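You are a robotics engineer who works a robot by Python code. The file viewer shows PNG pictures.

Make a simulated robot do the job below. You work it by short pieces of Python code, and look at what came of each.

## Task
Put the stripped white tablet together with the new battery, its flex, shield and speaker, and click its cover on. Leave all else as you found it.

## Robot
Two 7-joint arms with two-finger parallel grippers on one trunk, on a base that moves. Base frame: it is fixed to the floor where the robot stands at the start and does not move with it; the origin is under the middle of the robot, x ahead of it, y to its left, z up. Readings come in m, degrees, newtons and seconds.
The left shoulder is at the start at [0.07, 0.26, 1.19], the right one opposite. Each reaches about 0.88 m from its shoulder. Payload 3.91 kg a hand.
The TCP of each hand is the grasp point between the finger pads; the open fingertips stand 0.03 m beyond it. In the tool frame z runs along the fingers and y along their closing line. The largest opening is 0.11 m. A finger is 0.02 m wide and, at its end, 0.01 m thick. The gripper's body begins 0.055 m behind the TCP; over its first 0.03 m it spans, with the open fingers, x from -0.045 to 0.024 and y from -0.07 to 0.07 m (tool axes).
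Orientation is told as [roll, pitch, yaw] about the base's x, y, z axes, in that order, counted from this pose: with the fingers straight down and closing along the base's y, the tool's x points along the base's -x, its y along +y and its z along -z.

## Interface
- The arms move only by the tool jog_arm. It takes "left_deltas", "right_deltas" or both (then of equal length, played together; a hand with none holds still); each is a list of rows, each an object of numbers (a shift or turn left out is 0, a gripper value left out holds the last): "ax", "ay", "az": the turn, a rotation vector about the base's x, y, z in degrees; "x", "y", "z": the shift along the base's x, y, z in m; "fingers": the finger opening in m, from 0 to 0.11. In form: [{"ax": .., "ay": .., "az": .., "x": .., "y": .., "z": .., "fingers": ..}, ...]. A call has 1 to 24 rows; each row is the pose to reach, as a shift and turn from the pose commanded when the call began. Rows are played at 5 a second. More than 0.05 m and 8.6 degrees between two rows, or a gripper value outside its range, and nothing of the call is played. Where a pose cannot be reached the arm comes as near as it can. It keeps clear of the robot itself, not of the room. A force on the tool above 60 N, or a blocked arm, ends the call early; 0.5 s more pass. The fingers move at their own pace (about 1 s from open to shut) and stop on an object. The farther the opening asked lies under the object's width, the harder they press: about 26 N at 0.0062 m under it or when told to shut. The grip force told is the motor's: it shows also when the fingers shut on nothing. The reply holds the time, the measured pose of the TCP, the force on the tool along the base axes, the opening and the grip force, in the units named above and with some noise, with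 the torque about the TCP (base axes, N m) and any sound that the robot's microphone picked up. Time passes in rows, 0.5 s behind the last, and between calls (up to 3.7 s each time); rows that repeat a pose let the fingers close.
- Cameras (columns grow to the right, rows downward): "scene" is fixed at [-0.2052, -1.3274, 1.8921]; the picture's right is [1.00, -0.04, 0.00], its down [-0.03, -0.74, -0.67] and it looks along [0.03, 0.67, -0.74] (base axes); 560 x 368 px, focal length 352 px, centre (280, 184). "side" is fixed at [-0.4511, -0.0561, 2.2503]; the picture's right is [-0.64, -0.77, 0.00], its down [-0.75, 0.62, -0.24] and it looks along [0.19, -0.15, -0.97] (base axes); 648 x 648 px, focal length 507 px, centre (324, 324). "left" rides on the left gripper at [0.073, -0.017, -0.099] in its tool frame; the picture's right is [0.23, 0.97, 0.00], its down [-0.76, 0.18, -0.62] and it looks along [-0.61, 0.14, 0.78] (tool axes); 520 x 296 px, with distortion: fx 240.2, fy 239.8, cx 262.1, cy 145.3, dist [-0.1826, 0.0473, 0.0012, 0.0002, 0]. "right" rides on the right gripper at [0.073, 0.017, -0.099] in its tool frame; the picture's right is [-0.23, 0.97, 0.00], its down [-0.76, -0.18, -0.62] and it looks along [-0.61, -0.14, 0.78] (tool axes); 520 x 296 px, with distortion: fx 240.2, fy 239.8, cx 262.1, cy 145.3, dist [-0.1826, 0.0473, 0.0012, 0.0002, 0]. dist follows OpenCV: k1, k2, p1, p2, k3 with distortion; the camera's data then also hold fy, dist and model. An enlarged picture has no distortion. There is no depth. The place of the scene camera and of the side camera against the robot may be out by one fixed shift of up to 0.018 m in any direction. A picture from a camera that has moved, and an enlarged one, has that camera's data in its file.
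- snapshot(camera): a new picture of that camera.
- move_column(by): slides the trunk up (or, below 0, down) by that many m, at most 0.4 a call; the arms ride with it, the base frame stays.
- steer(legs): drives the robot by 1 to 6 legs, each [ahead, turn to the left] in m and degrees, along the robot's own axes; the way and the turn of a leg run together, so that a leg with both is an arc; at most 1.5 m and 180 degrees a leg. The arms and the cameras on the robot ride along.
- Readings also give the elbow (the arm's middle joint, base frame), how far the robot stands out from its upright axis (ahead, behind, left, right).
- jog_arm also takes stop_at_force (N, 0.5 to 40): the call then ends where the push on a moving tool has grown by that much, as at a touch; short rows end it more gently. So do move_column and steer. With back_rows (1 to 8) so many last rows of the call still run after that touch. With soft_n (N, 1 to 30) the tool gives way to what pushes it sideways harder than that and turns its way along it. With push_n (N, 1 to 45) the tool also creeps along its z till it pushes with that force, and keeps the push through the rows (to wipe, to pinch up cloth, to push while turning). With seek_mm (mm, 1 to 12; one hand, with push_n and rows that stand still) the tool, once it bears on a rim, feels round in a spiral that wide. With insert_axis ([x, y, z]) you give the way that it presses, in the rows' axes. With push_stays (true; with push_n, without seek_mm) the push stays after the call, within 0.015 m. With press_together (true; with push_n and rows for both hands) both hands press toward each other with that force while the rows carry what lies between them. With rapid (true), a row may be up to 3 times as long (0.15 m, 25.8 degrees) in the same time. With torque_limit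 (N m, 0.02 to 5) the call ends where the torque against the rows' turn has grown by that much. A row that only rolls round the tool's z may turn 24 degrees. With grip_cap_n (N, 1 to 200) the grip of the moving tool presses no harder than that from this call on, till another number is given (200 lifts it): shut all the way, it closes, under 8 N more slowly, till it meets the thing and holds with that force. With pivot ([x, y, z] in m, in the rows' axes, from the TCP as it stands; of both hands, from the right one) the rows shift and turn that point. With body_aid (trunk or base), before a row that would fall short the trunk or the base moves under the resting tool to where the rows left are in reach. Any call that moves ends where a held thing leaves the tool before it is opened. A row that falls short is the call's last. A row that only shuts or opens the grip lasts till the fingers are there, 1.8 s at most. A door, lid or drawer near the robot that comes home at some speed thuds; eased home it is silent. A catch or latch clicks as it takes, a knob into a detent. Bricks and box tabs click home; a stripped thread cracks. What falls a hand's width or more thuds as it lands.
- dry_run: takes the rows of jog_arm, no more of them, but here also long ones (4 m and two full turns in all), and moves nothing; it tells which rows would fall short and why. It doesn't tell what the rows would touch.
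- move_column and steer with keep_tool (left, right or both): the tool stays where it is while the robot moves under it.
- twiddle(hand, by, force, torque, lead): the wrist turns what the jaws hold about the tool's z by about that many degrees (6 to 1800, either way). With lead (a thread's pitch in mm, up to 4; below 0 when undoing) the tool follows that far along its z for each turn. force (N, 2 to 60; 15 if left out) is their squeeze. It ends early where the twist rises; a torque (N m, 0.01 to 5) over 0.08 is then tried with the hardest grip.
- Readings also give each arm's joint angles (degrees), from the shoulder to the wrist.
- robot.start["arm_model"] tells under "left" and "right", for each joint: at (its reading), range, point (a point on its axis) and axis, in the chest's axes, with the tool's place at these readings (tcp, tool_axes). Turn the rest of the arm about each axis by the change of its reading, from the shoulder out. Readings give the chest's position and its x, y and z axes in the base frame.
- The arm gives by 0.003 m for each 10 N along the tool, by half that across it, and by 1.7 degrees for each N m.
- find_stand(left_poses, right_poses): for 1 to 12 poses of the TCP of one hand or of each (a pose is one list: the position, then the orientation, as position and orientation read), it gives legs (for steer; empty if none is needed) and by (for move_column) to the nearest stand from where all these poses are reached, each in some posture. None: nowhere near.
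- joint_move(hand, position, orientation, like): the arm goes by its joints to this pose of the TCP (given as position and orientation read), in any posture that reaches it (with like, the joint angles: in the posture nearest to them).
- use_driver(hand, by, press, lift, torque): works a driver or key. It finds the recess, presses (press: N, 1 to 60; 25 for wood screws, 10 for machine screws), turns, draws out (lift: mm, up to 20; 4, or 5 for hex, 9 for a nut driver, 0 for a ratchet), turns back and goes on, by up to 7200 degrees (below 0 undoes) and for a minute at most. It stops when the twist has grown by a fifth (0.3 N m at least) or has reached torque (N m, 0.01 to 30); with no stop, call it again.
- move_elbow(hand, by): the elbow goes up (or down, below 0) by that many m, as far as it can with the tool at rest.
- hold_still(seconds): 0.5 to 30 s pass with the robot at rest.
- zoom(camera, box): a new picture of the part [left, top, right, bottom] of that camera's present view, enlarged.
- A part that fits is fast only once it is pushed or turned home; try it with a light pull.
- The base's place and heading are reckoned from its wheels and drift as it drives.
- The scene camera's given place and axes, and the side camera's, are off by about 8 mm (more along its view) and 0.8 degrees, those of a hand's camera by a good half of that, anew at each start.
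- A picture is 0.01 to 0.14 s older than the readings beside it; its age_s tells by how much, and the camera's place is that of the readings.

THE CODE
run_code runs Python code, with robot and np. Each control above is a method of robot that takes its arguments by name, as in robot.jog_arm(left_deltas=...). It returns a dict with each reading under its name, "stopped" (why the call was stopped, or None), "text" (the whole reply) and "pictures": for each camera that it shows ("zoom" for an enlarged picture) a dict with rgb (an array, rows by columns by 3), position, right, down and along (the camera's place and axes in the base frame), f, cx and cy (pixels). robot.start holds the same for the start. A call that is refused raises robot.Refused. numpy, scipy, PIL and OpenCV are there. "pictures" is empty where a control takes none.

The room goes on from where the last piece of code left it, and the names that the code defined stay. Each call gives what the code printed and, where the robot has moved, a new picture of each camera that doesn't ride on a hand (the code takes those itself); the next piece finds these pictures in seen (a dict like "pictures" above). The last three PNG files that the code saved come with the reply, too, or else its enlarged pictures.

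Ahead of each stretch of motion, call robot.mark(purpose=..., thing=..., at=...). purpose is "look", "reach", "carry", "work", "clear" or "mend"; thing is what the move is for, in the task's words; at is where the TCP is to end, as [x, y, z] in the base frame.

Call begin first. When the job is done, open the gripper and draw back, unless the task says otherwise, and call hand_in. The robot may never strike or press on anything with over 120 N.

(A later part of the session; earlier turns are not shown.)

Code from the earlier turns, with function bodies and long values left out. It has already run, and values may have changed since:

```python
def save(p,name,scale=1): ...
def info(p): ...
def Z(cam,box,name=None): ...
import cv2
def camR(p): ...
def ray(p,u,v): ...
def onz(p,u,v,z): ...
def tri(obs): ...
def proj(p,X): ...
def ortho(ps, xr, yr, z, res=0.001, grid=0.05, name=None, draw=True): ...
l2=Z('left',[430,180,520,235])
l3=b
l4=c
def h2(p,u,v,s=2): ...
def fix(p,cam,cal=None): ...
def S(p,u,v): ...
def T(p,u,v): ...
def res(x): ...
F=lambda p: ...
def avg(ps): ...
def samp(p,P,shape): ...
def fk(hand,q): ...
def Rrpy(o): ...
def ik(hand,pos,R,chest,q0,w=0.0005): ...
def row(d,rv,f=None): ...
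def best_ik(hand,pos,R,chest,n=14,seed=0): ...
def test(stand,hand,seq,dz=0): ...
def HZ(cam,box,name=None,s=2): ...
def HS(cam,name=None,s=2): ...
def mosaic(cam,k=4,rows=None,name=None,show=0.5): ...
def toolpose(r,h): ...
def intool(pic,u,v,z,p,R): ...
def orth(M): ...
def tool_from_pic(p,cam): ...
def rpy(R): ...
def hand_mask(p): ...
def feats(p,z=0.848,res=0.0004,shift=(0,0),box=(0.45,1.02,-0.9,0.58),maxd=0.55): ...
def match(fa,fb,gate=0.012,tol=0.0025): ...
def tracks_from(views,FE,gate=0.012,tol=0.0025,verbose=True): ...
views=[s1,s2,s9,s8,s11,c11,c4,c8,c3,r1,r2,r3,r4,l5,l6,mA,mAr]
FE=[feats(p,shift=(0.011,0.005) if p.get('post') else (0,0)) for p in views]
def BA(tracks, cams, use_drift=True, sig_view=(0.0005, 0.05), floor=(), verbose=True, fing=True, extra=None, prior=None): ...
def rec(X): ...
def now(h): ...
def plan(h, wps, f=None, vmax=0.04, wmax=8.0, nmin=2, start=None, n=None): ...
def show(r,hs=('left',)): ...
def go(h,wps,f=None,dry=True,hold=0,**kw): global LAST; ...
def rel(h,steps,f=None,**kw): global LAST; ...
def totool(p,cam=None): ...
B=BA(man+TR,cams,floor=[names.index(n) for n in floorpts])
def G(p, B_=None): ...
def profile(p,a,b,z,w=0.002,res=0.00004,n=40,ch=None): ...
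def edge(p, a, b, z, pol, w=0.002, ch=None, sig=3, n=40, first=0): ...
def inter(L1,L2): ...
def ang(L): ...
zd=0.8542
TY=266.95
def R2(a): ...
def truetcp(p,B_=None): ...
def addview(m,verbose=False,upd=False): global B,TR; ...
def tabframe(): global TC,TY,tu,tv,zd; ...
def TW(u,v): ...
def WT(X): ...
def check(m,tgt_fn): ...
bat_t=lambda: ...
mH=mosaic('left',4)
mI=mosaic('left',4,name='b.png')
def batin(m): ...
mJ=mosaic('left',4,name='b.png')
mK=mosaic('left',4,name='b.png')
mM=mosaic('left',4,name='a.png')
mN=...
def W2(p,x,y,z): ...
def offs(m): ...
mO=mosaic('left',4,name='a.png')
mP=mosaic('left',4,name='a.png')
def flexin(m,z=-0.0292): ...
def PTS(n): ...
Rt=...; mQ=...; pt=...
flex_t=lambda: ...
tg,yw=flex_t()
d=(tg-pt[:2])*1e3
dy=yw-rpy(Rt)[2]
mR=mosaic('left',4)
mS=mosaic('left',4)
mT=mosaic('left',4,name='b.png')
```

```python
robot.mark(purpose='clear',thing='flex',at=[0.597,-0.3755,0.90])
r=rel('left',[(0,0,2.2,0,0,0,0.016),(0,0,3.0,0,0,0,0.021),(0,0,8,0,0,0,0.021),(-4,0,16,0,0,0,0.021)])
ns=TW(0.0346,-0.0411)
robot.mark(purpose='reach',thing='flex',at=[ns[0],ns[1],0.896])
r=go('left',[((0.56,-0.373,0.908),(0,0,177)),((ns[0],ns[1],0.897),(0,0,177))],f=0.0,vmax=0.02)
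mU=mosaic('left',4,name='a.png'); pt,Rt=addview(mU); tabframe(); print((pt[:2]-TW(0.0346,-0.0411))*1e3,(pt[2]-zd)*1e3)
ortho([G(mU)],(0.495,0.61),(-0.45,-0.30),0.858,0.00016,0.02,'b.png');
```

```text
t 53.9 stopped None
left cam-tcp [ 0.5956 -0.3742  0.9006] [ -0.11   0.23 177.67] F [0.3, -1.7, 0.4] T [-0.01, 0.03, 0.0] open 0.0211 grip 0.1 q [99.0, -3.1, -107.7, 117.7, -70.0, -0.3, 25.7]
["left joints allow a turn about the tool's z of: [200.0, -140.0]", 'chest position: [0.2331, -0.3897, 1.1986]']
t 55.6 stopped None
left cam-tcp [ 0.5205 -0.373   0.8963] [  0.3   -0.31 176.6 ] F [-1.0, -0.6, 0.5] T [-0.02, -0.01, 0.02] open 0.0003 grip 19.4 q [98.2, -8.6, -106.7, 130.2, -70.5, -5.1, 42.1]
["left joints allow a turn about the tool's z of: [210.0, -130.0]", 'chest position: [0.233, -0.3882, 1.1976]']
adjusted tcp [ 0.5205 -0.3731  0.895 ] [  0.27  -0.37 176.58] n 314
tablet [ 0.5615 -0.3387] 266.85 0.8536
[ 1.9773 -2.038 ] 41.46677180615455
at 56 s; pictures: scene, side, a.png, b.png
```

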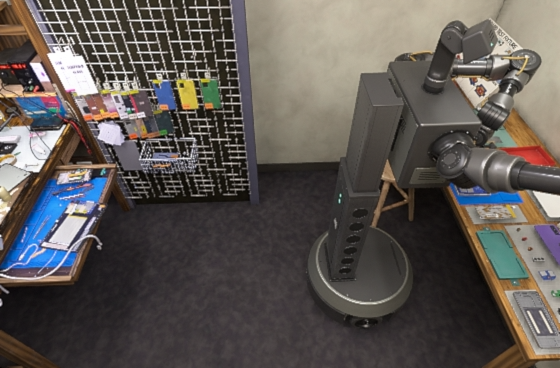

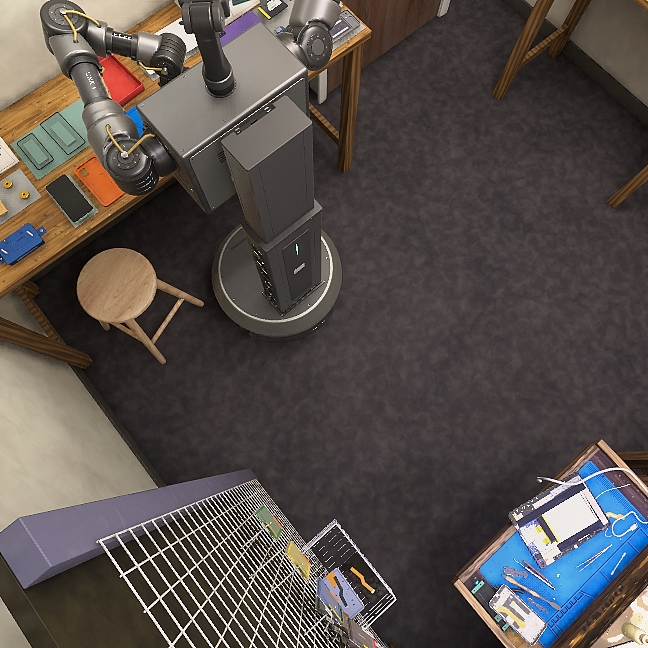

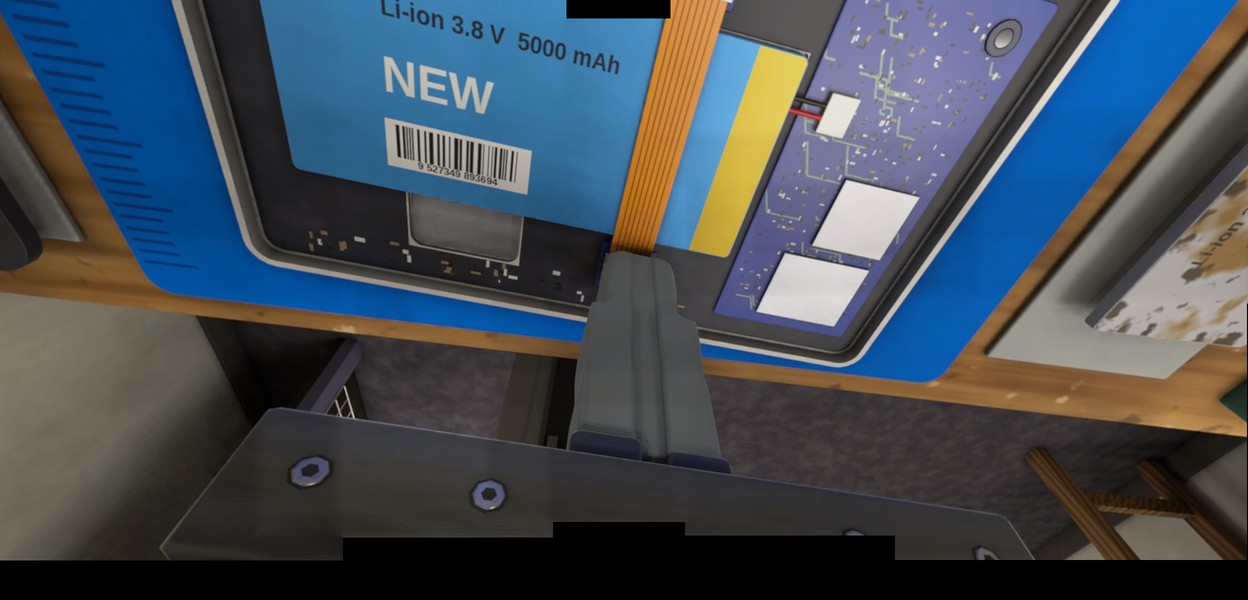

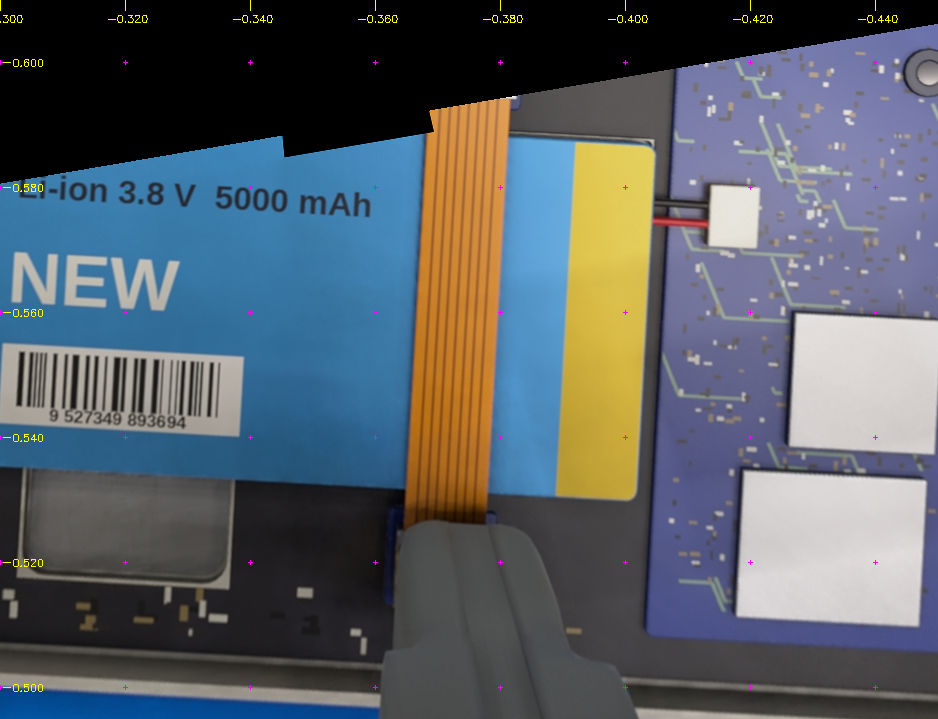

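```python
robot.mark(purpose='work',thing='flex',at=[ns[0],ns[1],0.889])
r=rel('left',[(-1.3,1.3,-2),(-1.7,1.7,-3.8)]+[(-1.7,1.7,-z) for z in (5,6,7,8,9,10,11,12)],stop_at_force=11)
mV=mosaic('left',4,name='a.png'); pt,Rt=addview(mV); tabframe(); print((pt[:2]-TW(0.0346,-0.0411))*1e3,(pt[2]-zd)*1e3)
```

```text
t 58.3 stopped stopped in row 10 (left hand): the force on the tool changed by as much as was asked; the commanded pose now lies on the row's line, as far along as the tool got
left cam-tcp [ 0.5192 -0.3696  0.8885] [  0.16   0.04 176.62] F [0.5, 0.8, 2.2] T [0.02, -0.01, 0.03] open 0.0003 grip 19.2 q [97.5, -8.9, -107.5, 130.4, -70.8, -6.2, 42.5]
["left joints allow a turn about the tool's z of: [210.0, -130.0]", 'chest position: [0.2329, -0.3879, 1.1975]', "stopped in row 10 (left hand): the force on the tool changed by as much as was asked; the commanded pose now lies on the row's line, as far along as the tool got"]
adjusted tcp [ 0.5188 -0.3706  0.8888] [  0.11  -0.05 176.6 ] n 419
tablet [ 0.5614 -0.3388] 266.85 0.8534
[0.2612 0.516 ] 35.41880144093368
at 58 s; pictures: scene, side, a.png
```

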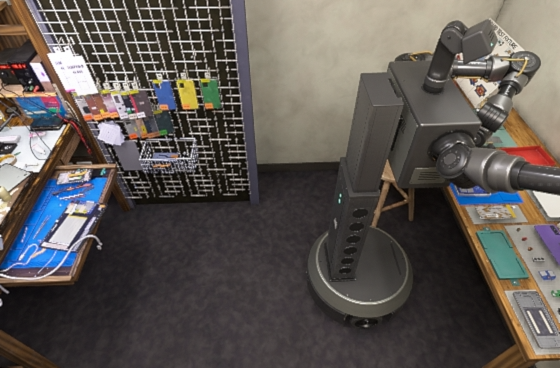

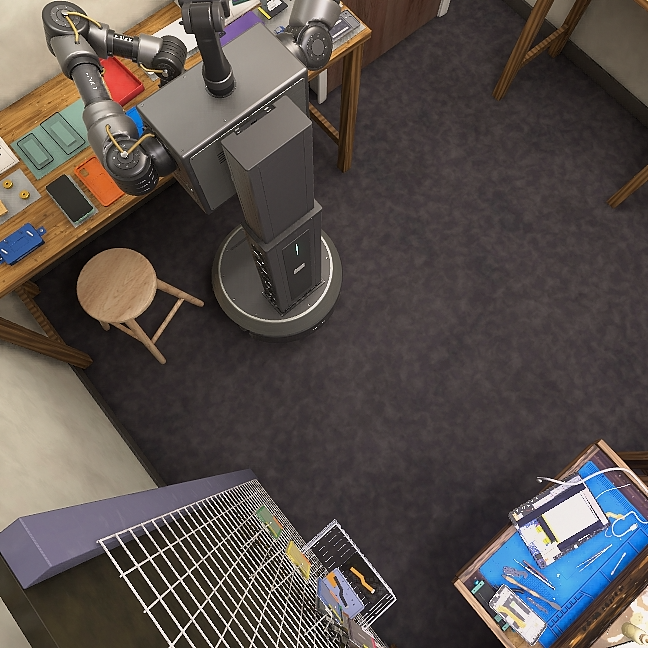

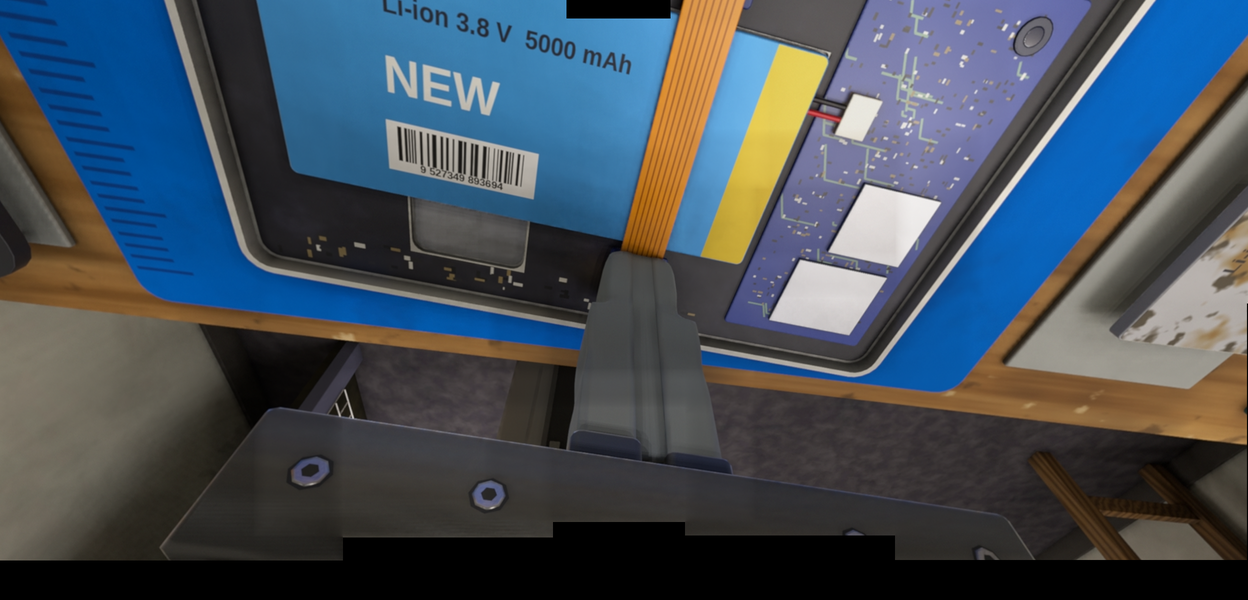

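```python
r=rel('left',[(0,0,0)]*4,push_n=15)
mW=mosaic('left',4); pt,Rt=addview(mW); tabframe(); print((pt[:2]-TW(0.0346,-0.0411))*1e3,(pt[2]-zd)*1e3)
```

```text
t 59.2 stopped None
left cam-tcp [ 0.5186 -0.3699  0.8901] [  0.32   0.01 176.72] F [2.7, -1.1, 15.8] T [-0.03, -0.19, -0.04] open 0.0003 grip 19.2 q [97.3, -8.7, -107.5, 130.4, -70.8, -6.5, 42.3]
["left joints allow a turn about the tool's z of: [210.0, -130.0]", 'chest position: [0.2326, -0.3881, 1.1977]']
adjusted tcp [ 0.5187 -0.3705  0.8884] [  0.26  -0.07 176.65] n 544
tablet [ 0.5614 -0.3388] 266.85 0.8535
[0.22   0.5888] 34.88987251841424
at 59 s; pictures: scene, side, 654_zoom.png, 655_zoom.png, 656_zoom.png
```

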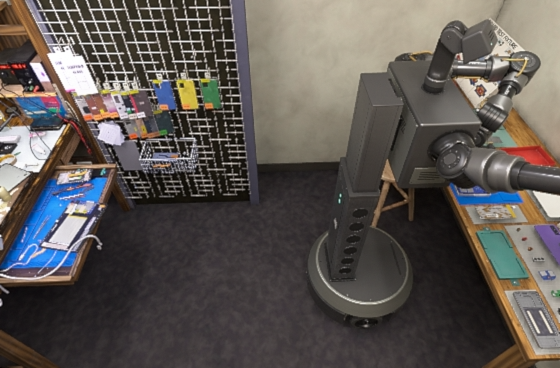

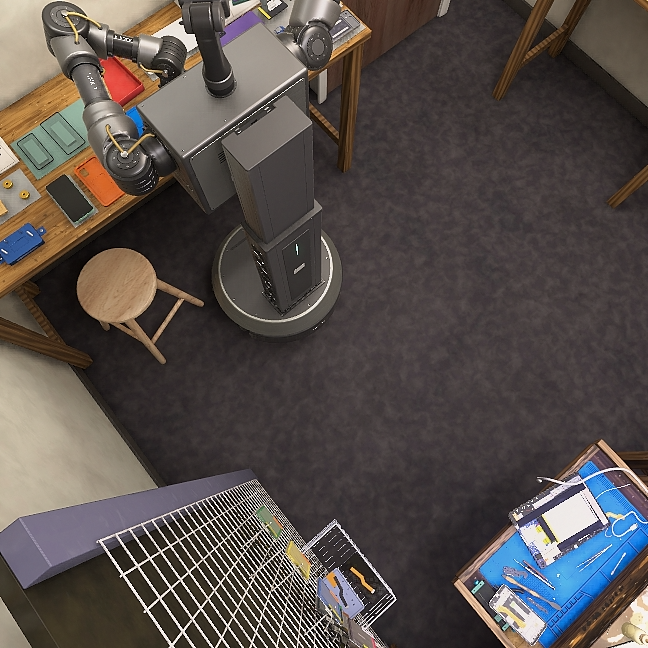

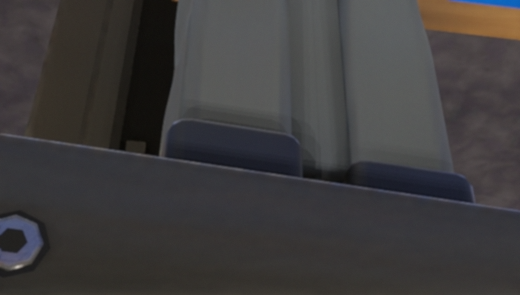

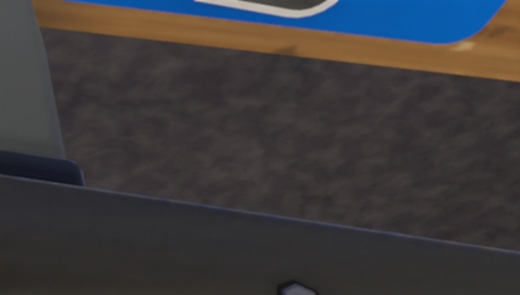

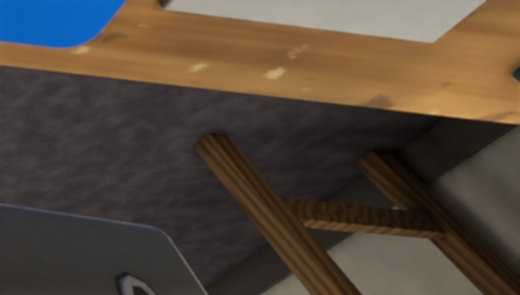

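```python
def prune(ms):
    for m in ms:
        for i,v in enumerate(views):
            if v is m: views.pop(i); FE.pop(i); break
prune([mR,mS,mT,mV,mW,mH,mI,mJ,mK,mP,mM])
robot.mark(purpose='reach',thing='shield',at=[0.539,0.378,0.93])
r=go('left',[((0.53,-0.365,0.92),(0,0,178)),((0.65,-0.2,0.955),(0,0,195)),((0.655,0.08,0.965),(0,0,215)),((0.575,0.32,0.962),(0,0,235)),((0.539,0.378,0.93),(0,0,240))],f=0.042,vmax=0.043)
if r:
    for p in (l2,l3,l4): views.append(p); FE.append(None)
    mX=mosaic('left',4,name='a.png'); pt,Rt=addview(mX)
    ortho([G(mX)],(0.47,0.61),(0.32,0.51),0.851,0.00018,0.02,'b.png');
```

```text
NOT RUN left hand would fall short: row 18, 19, 20, 21, 22 (row 18: joint 3, 5 at its end (1 is at the shoulder); short by 0.01 m and 1.0 degrees; another posture of the arm reaches the last pose; with body_aid the robot looks for a place from which the rows are in reach)
at 59 s; pictures: scene, side
```

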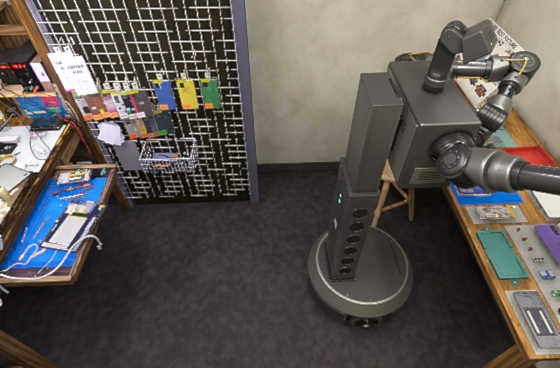

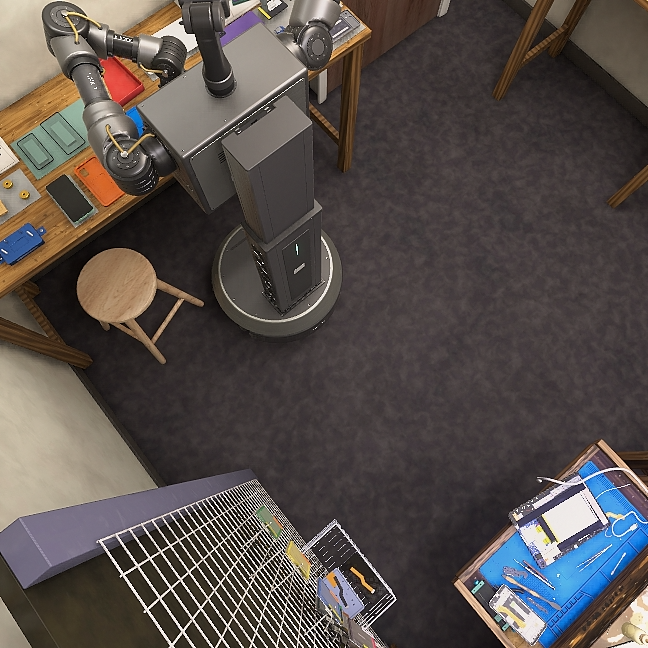

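```python
gN=G(mN); gO=G(mO)
for a_,b_ in [((82,214),(47,390)),((145,124),(110,305)),((330,158),(302,332)),((399,264),None),((465,105),(440,280)),((30,32),None)]:
    if b_: print(tri([(gN,a_[0]*2,a_[1]*2),(gO,b_[0]*2,b_[1]*2)]))
print(onz(gN,399*2,264*2,0.895),onz(gN,60,64,0.865),onz(gN,70*2,145*2,0.855),onz(gN,38*2,100*2,0.852))
def dr(h,wps,**k):
    rows,y=plan(h,wps,**k); print(len(rows),robot.dry_run(**{h+'_deltas':rows})['text'][:170])
for z in (0.95,0.94,0.93):
    dr('left',[((0.53,-0.365,0.92),(0,0,178)),((0.65,-0.2,0.945),(0,0,195)),((0.65,0.08,z),(0,0,215)),((0.625,0.29,z),(0,0,232)),((0.542,0.378,0.915),(0,0,240))],vmax=0.043)
```

```text
(array([0.5405, 0.2879, 0.8883]), [0.0002, 0.0002])
(array([0.5654, 0.2699, 0.8777]), [0.0002, 0.0002])
(array([0.5651, 0.2229, 0.8769]), [0.0, 0.0])
(array([0.5842, 0.1874, 0.8688]), [0.0001, 0.0001])
[0.5457 0.1994 0.895 ] [0.5792 0.3012 0.865 ] [0.5436 0.3164 0.855 ] [0.5554 0.3223 0.852 ]
22 every row is in reach
22 every row is in reach
22 every row is in reach
at 59 s; pictures: scene, side
```

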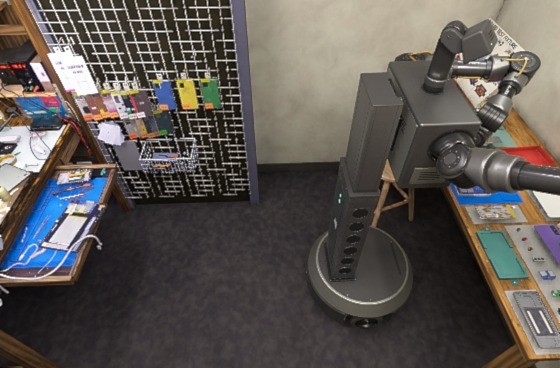

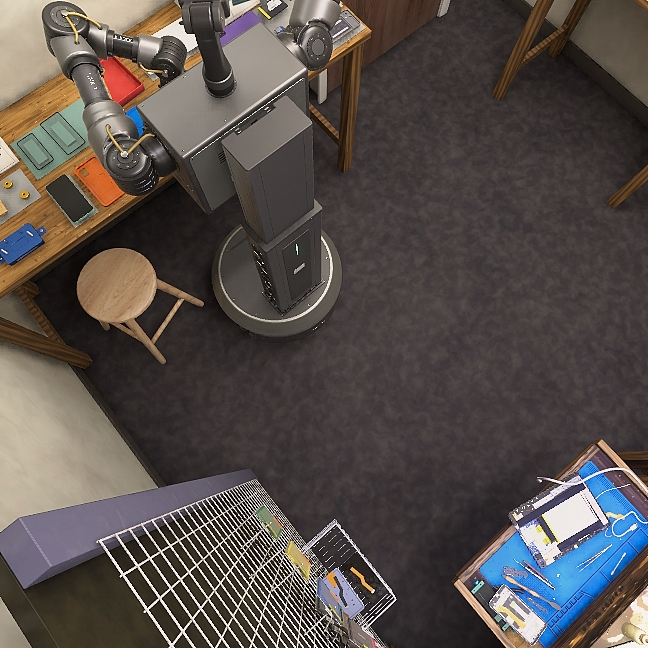

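```python
robot.mark(purpose='reach',thing='shield',at=[0.542,0.378,0.915])
r=go('left',[((0.53,-0.365,0.92),(0,0,178)),((0.65,-0.2,0.945),(0,0,195)),((0.65,0.08,0.942),(0,0,215)),((0.622,0.29,0.942),(0,0,232)),((0.542,0.378,0.915),(0,0,240))],f=0.042,vmax=0.043)
if r:
    mX=mosaic('left',4,name='a.png'); pt,Rt=addview(mX)
    ortho([G(mX)],(0.47,0.61),(0.32,0.51),0.851,0.00018,0.02,'b.png');
```

```text
t 64.2 stopped None
left cam-tcp [0.5422 0.3792 0.9098] [   0.05   -0.46 -120.16] F [0.2, 0.2, 0.6] T [-0.01, -0.01, 0.02] open 0.0417 grip 0.1 q [116.7, 85.0, -127.1, 63.3, -82.0, 7.1, -53.4]
["left joints allow a turn about the tool's z of: [120.0, -220.0]", 'chest position: [0.2328, -0.3879, 1.1984]']
Traceback (most recent call last):
  File "code59", line 5, in <module>
    mX=mosaic('left',4,name='a.png'); pt,Rt=addview(mX)
                                            ~~~~~~~^^^^
  File "code38", line 14, in addview
    p,R=truetcp(m); k=sum(any(o[0] is m for o in t) for t in TR)
        ~~~~~~~^^^
  File "code38", line 6, in truetcp
    cam=camof[id(p)]; q=G(p,B_); c=CAL[cam]
                        ~^^^^^^
  File "code36", line 11, in G
    R,P=(B_ or B)['pose'][(camof[id(p)],)+tuple(np.round(p['position'],5))]
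        ~~~~~~~~~~~~~~~~~^^^^^^^^^^^^^^^^^^^^^^^^^^^^^^^^^^^^^^^^^^^^^^^^^^
KeyError: ('left', np.float64(0.5645), np.float64(0.4514), np.float64(1.0086))
at 64 s; pictures: scene, side, a.png
```

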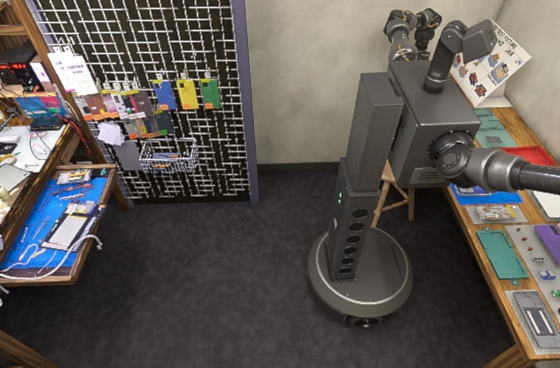

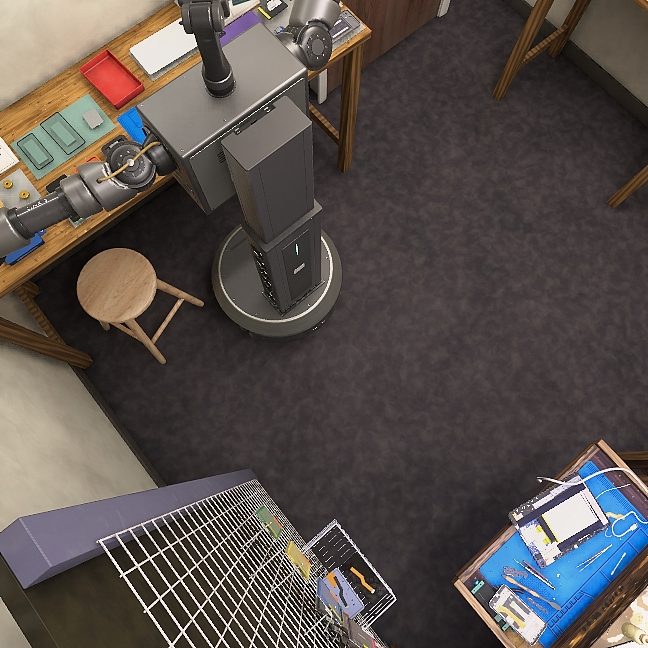

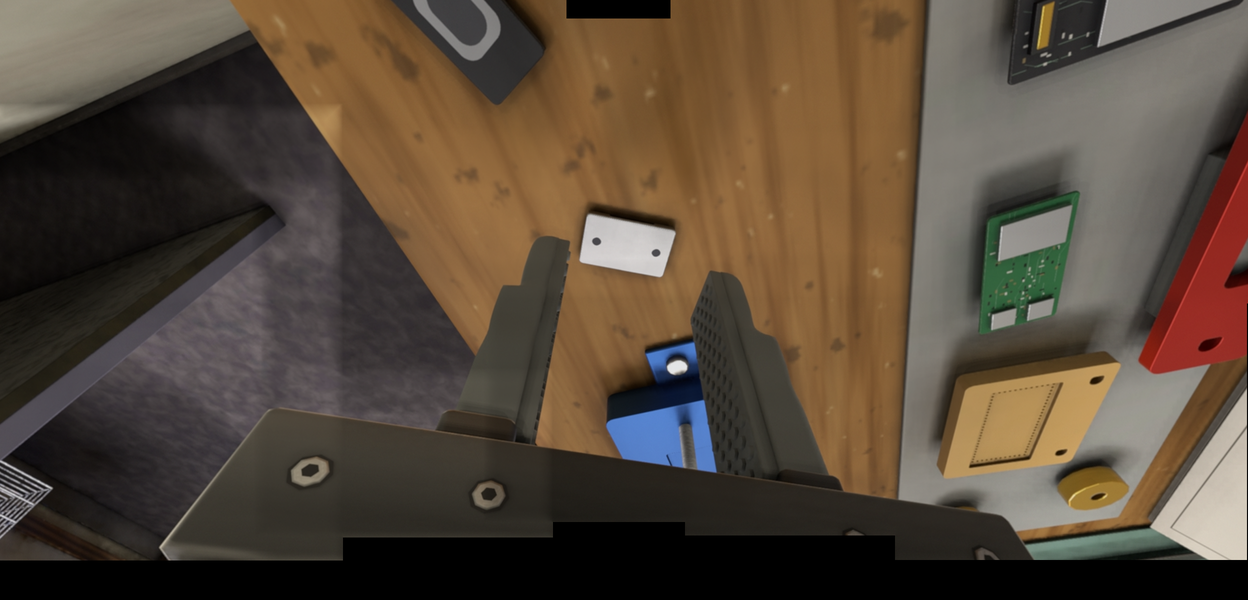

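```python
ortho([F(mX)],(0.47,0.61),(0.32,0.51),0.8508,0.00018,0.02,'b.png')
a=HZ('left',[225,75,305,125],'a.png'); c=HZ('left',[150,0,250,57],'c.png'); lx_sh,lx_sp=a,c
```

```text
at 64 s; pictures: b.png, a.png, c.png
```

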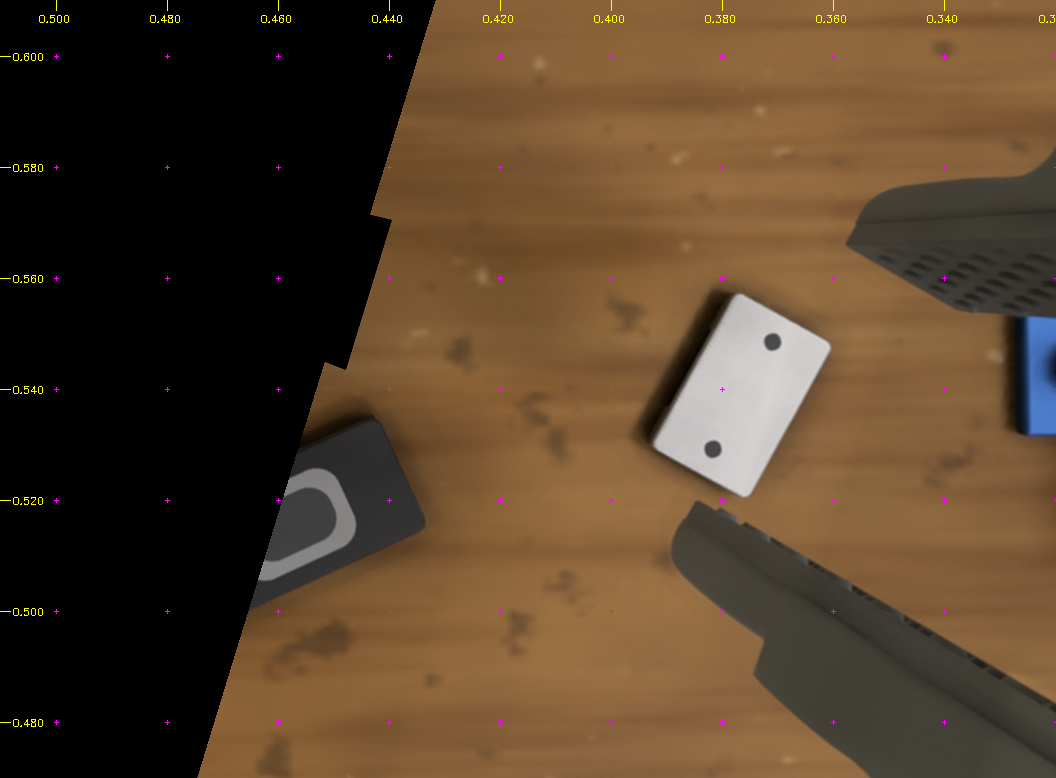

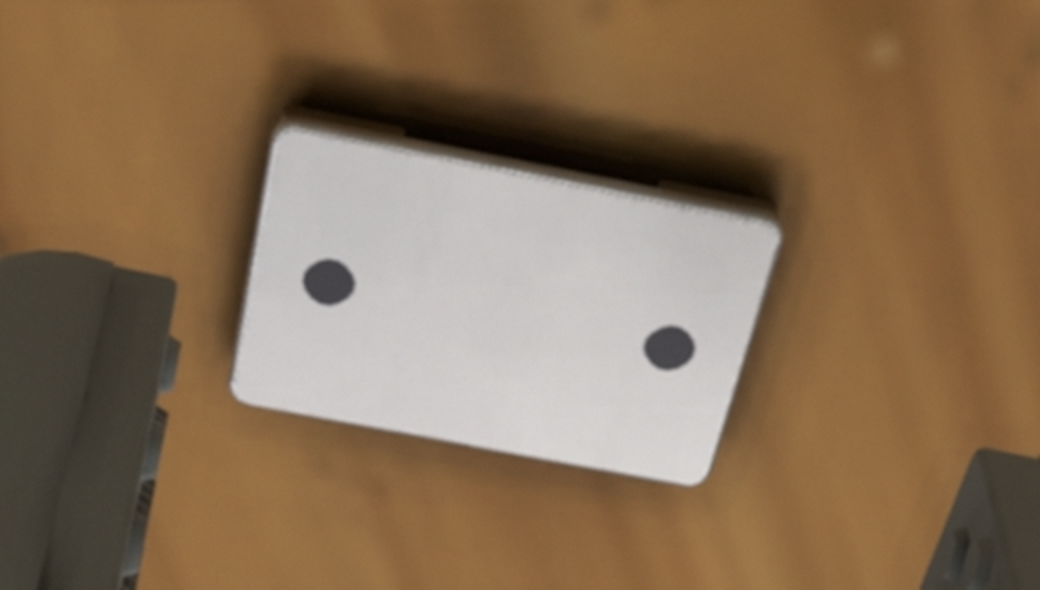

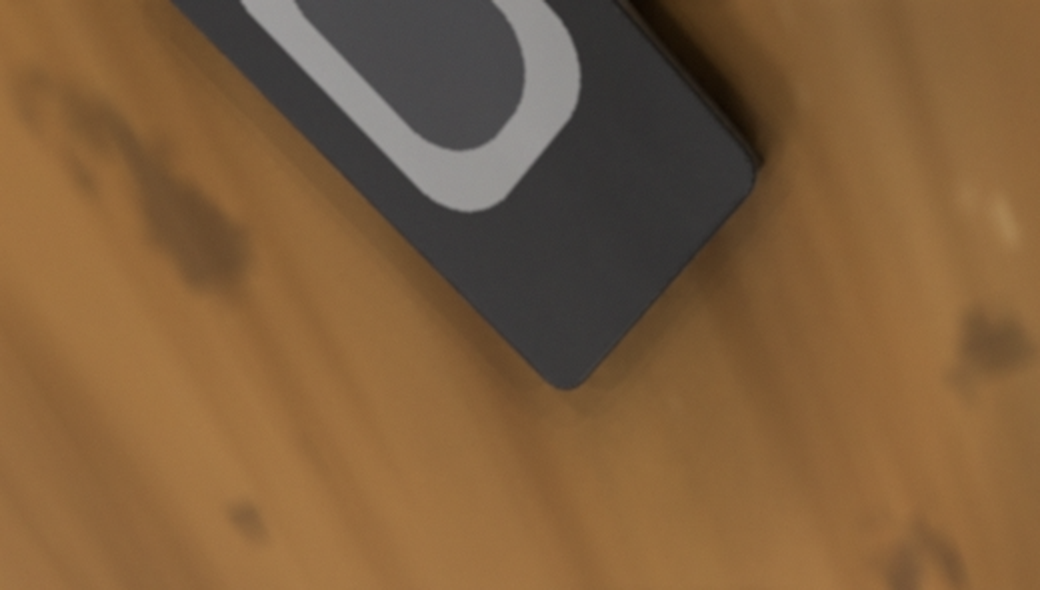

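```python
robot.mark(purpose='reach',thing='shield',at=[0.539,0.3764,0.8803])
r=go('left',[((0.5392,0.3766,0.896),(0,0,241)),((0.539,0.3764,0.8832),(0,0,241))],vmax=0.01)
mY=mosaic('left',4,name='a.png'); pt,Rt=addview(mY)
XR=np.array([rec(x) for x in B['X']]); m=(XR[:,1]>0.33)&(XR[:,0]<0.64); print(np.percentile(XR[m,2],[10,50,90]),m.sum()); zb=np.median(XR[m,2])
def blob(p,xy,z,rad=0.003,dark=True,res=0.00005):
    xs=np.arange(-rad,rad,res); X,Y=np.meshgrid(xy[0]+xs,xy[1]+xs,indexing='ij')
    uv=(proj(p,np.c_[X.ravel(),Y.ravel(),np.full(X.size,z)]).reshape(X.shape+(2,))-0.5).astype(np.float32)
    I=cv2.remap(np.asarray(p['rgb'],np.float32).mean(2),uv[...,0],uv[...,1],cv2.INTER_CUBIC)
    lo,hi=np.percentile(I,[5,70]); m=(I<(lo+hi)/2).astype(np.uint8)
    n,lab,st,ce=cv2.connectedComponentsWithStats(m); k=1+np.argmin([np.linalg.norm(c-len(xs)/2)+(1e3 if s[4]<500 else 0) for c,s in zip(ce[1:],st[1:])])
    return np.array([X[lab==k].mean(),Y[lab==k].mean(),z])
H=[]
for xy in [(0.5486,0.3710),(0.5293,0.3817)]:
    h=tri([(g,*proj(g,blob(g,xy,0.851))[0]) for g in (G(mX),G(mY))]); print(h); H.append(h[0])
print(np.linalg.norm(H[0]-H[1]),(H[0]+H[1])/2-pt, 'tcp over bench',pt[2]-zb)
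ortho([totool(mY)],(-0.03,0.03),(-0.035,0.035),zb+0.003-pt[2],0.0001,0.01,'b.png');
```

```text
t 65.6 stopped None
left cam-tcp [0.5373 0.3763 0.8845] [  -0.16   -0.04 -118.95] F [0.9, -0.2, -0.5] T [0.02, 0.01, -0.03] open 0.0417 grip 0.0 q [112.7, 85.8, -128.1, 65.9, -76.6, 7.7, -49.7]
["left joints allow a turn about the tool's z of: [120.0, -220.0]", 'chest position: [0.2329, -0.3879, 1.1984]']
adjusted tcp [0.5381 0.3758 0.8833] [  -0.18   -0.02 -118.98] n 128
[0.8467 0.8492 0.8522] 52
(array([0.5487, 0.3717, 0.8524]), [0.0, 0.0])
(array([0.5295, 0.3821, 0.8519]), [0.0, 0.0])
0.021850907225709468 [ 0.001   0.0011 -0.0311] tcp over bench 0.03407799622731633
at 66 s; pictures: scene, side, a.png, b.png
```

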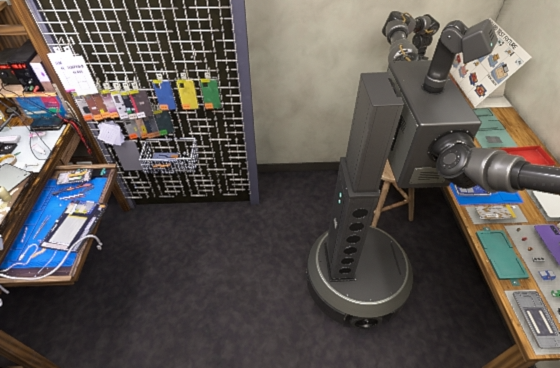

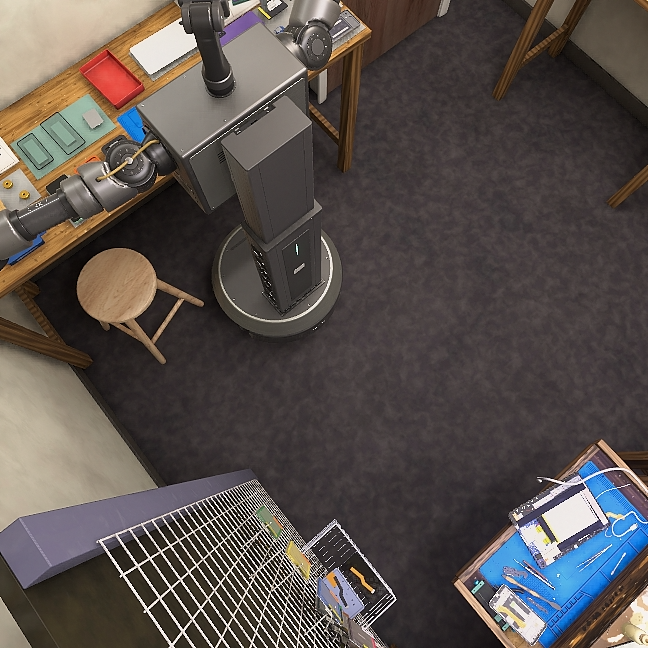

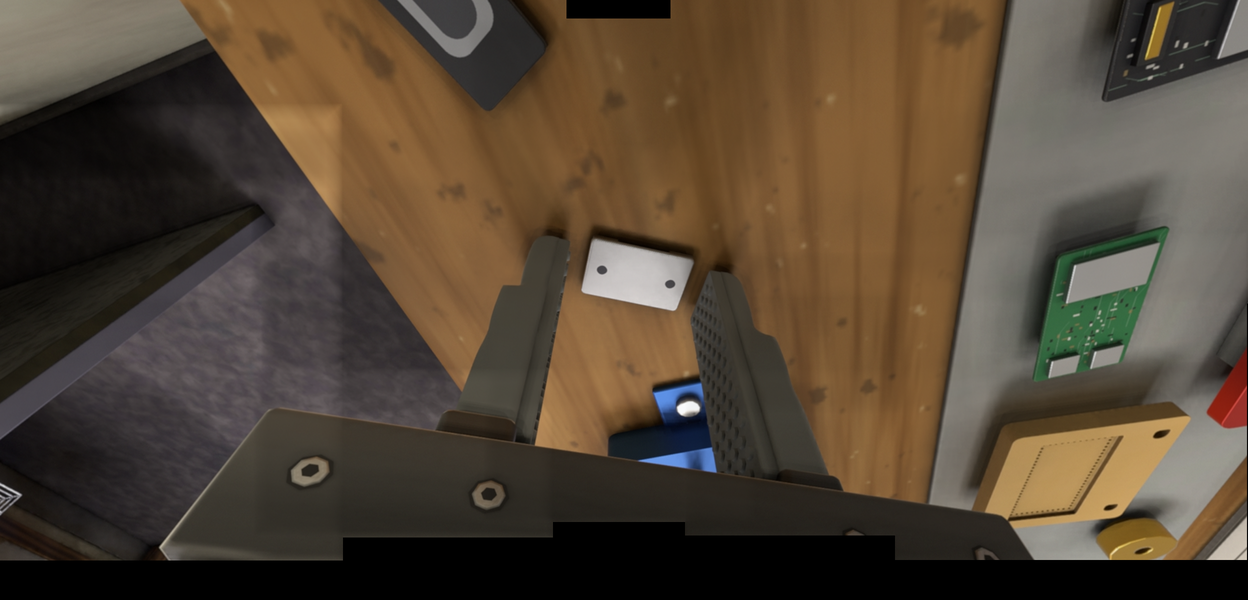

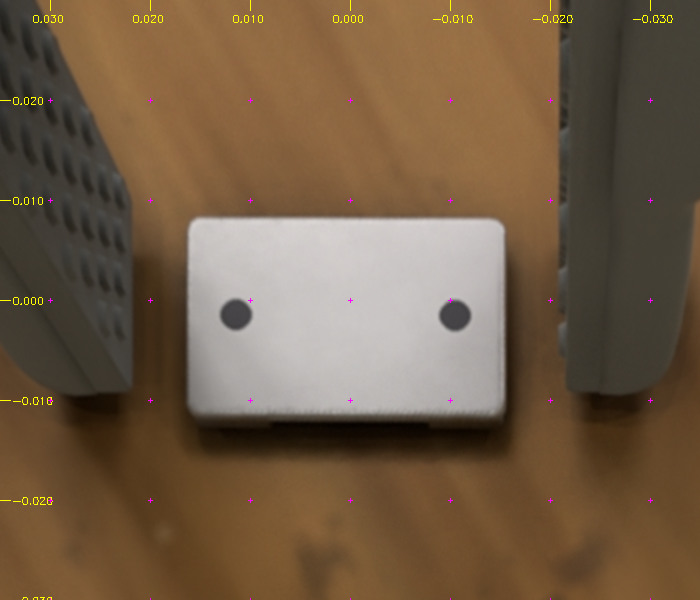

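```python
r=rel('left',[(0.6,0.6,-1.6,0,0,0,0.039),(0.8,0.8,-3.0,0,0,0,0.037),(0.8,0.8,-3.0,0,0,0,0.0325),(0.8,0.8,-3.0,0,0,0,0.0275)])
mZ=mosaic('left',4,name='a.png'); pt,Rt=addview(mZ)
def shin(m,z):
    q=totool(m); h=[blob(q,(0,s*0.011),z,rad=0.004) for s in (1,-1)]; c=(h[0]+h[1])/2; d=h[0]-h[1]; a=np.degrees(np.arctan2(-d[0],d[1]))
    print('shield in hand',c*1e3,'len',np.linalg.norm(d)*1e3,'yaw',a); return c,a
shin(mZ,-0.0292)
ortho([totool(mZ)],(-0.03,0.03),(-0.035,0.035),-0.0292,0.0001,0.01,'b.png');
```

```text
t 67.2 stopped None
left cam-tcp [0.5384 0.3765 0.8795] [  -0.08   -0.12 -118.95] F [0.4, 0.3, 0.9] T [0.0, -0.01, 0.03] open 0.0313 grip 14.3 q [111.9, 85.5, -128.4, 65.7, -75.8, 8.3, -49.6]
["left joints allow a turn about the tool's z of: [120.0, -220.0]", 'chest position: [0.2328, -0.388, 1.1985]']
adjusted tcp [0.5389 0.376  0.8797] [  -0.11   -0.11 -118.97] n 187
shield in hand [ -0.6961   1.0912 -29.2   ] len 23.770873137746587 yaw 0.9655375619921536
at 67 s; pictures: scene, side, a.png, b.png
```

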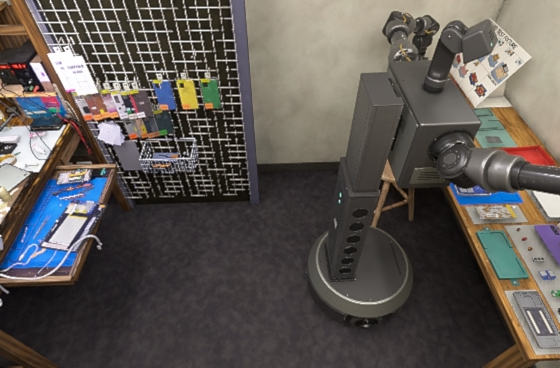

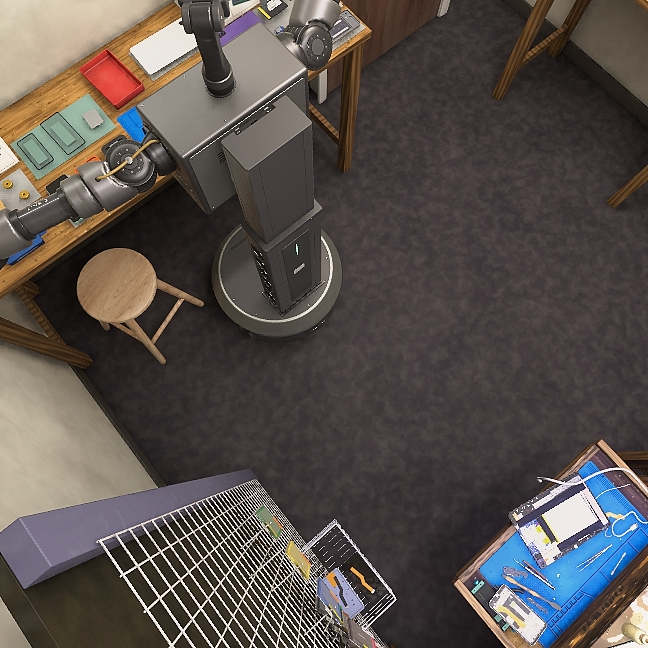

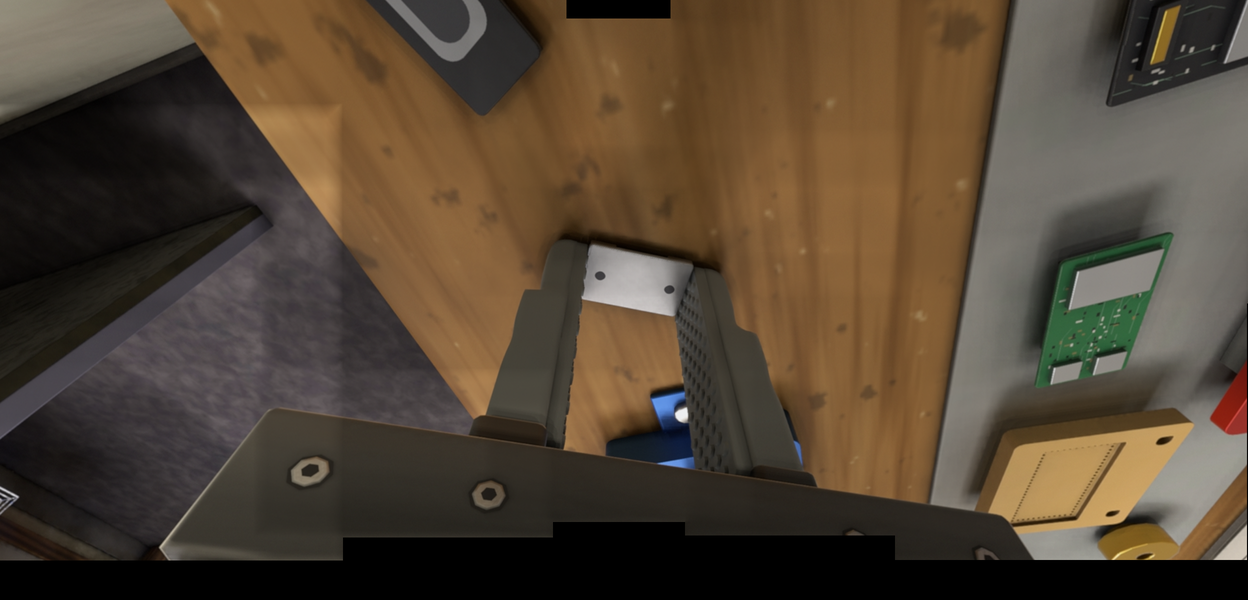

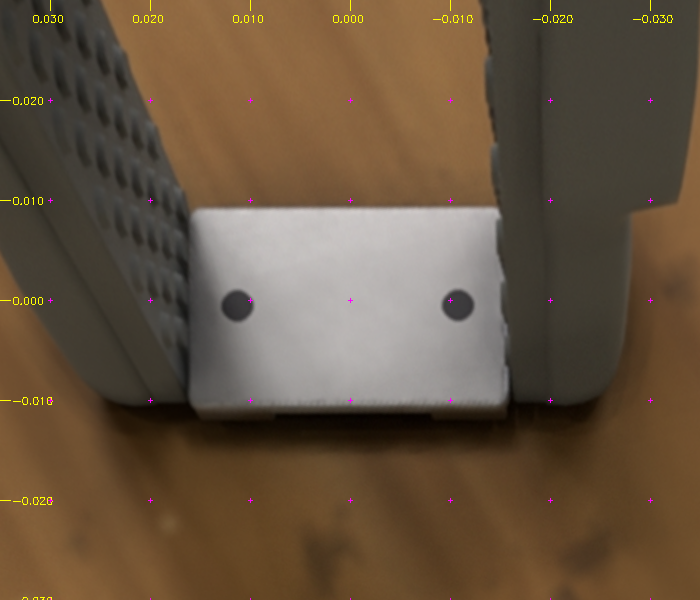

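```python
tabframe()
sh_t=lambda:(TW(0.0784,0.0179)-R2(TY)@np.array([-0.0008,0.0002]),TY)
tg,yw=sh_t()
robot.mark(purpose='carry',thing='shield',at=[tg[0],tg[1],0.887])
r=go('left',[((0.545,0.375,0.913),(0,0,241)),((0.622,0.29,0.942),(0,0,244)),((0.65,0.08,0.942),(0,0,252)),((0.65,-0.2,0.938),(0,0,261)),((0.585,-0.40,0.918),(0,0,yw)),((tg[0],tg[1],0.901),(0,0,yw))],vmax=0.044)
if r:
    prune([mY])
    m1=mosaic('left',4,name='a.png'); m1['held']=[((-0.011,0.012),(-0.017,0.017),(0.027,0.033))]; e=check(m1,sh_t)
    ortho([totool(m1)],(-0.03,0.03),(-0.035,0.035),-0.0287,0.0001,0.01,'b.png');
```

```text
tablet [ 0.5615 -0.3387] 266.86 0.854
t 72.1 stopped None
left cam-tcp [ 0.5771 -0.4182  0.8998] [ -0.32   0.22 -93.28] F [0.6, -0.2, -0.1] T [-0.01, 0.03, -0.01] open 0.0313 grip 14.6 q [99.8, -10.6, -107.4, 113.9, -68.7, 1.6, 118.6]
["left joints allow a turn about the tool's z of: [290.0, -50.0]", 'chest position: [0.2325, -0.3889, 1.1979]']
adjusted tcp [ 0.5761 -0.4182  0.8995] [ -0.25   0.22 -93.31] n 134
tablet [ 0.5615 -0.3386] 266.86 0.8541
error mm [1.2669 0.5117] yaw -0.17012464914523662 z over deck 45.387262896683936
at 72 s; pictures: scene, side, a.png, b.png
```

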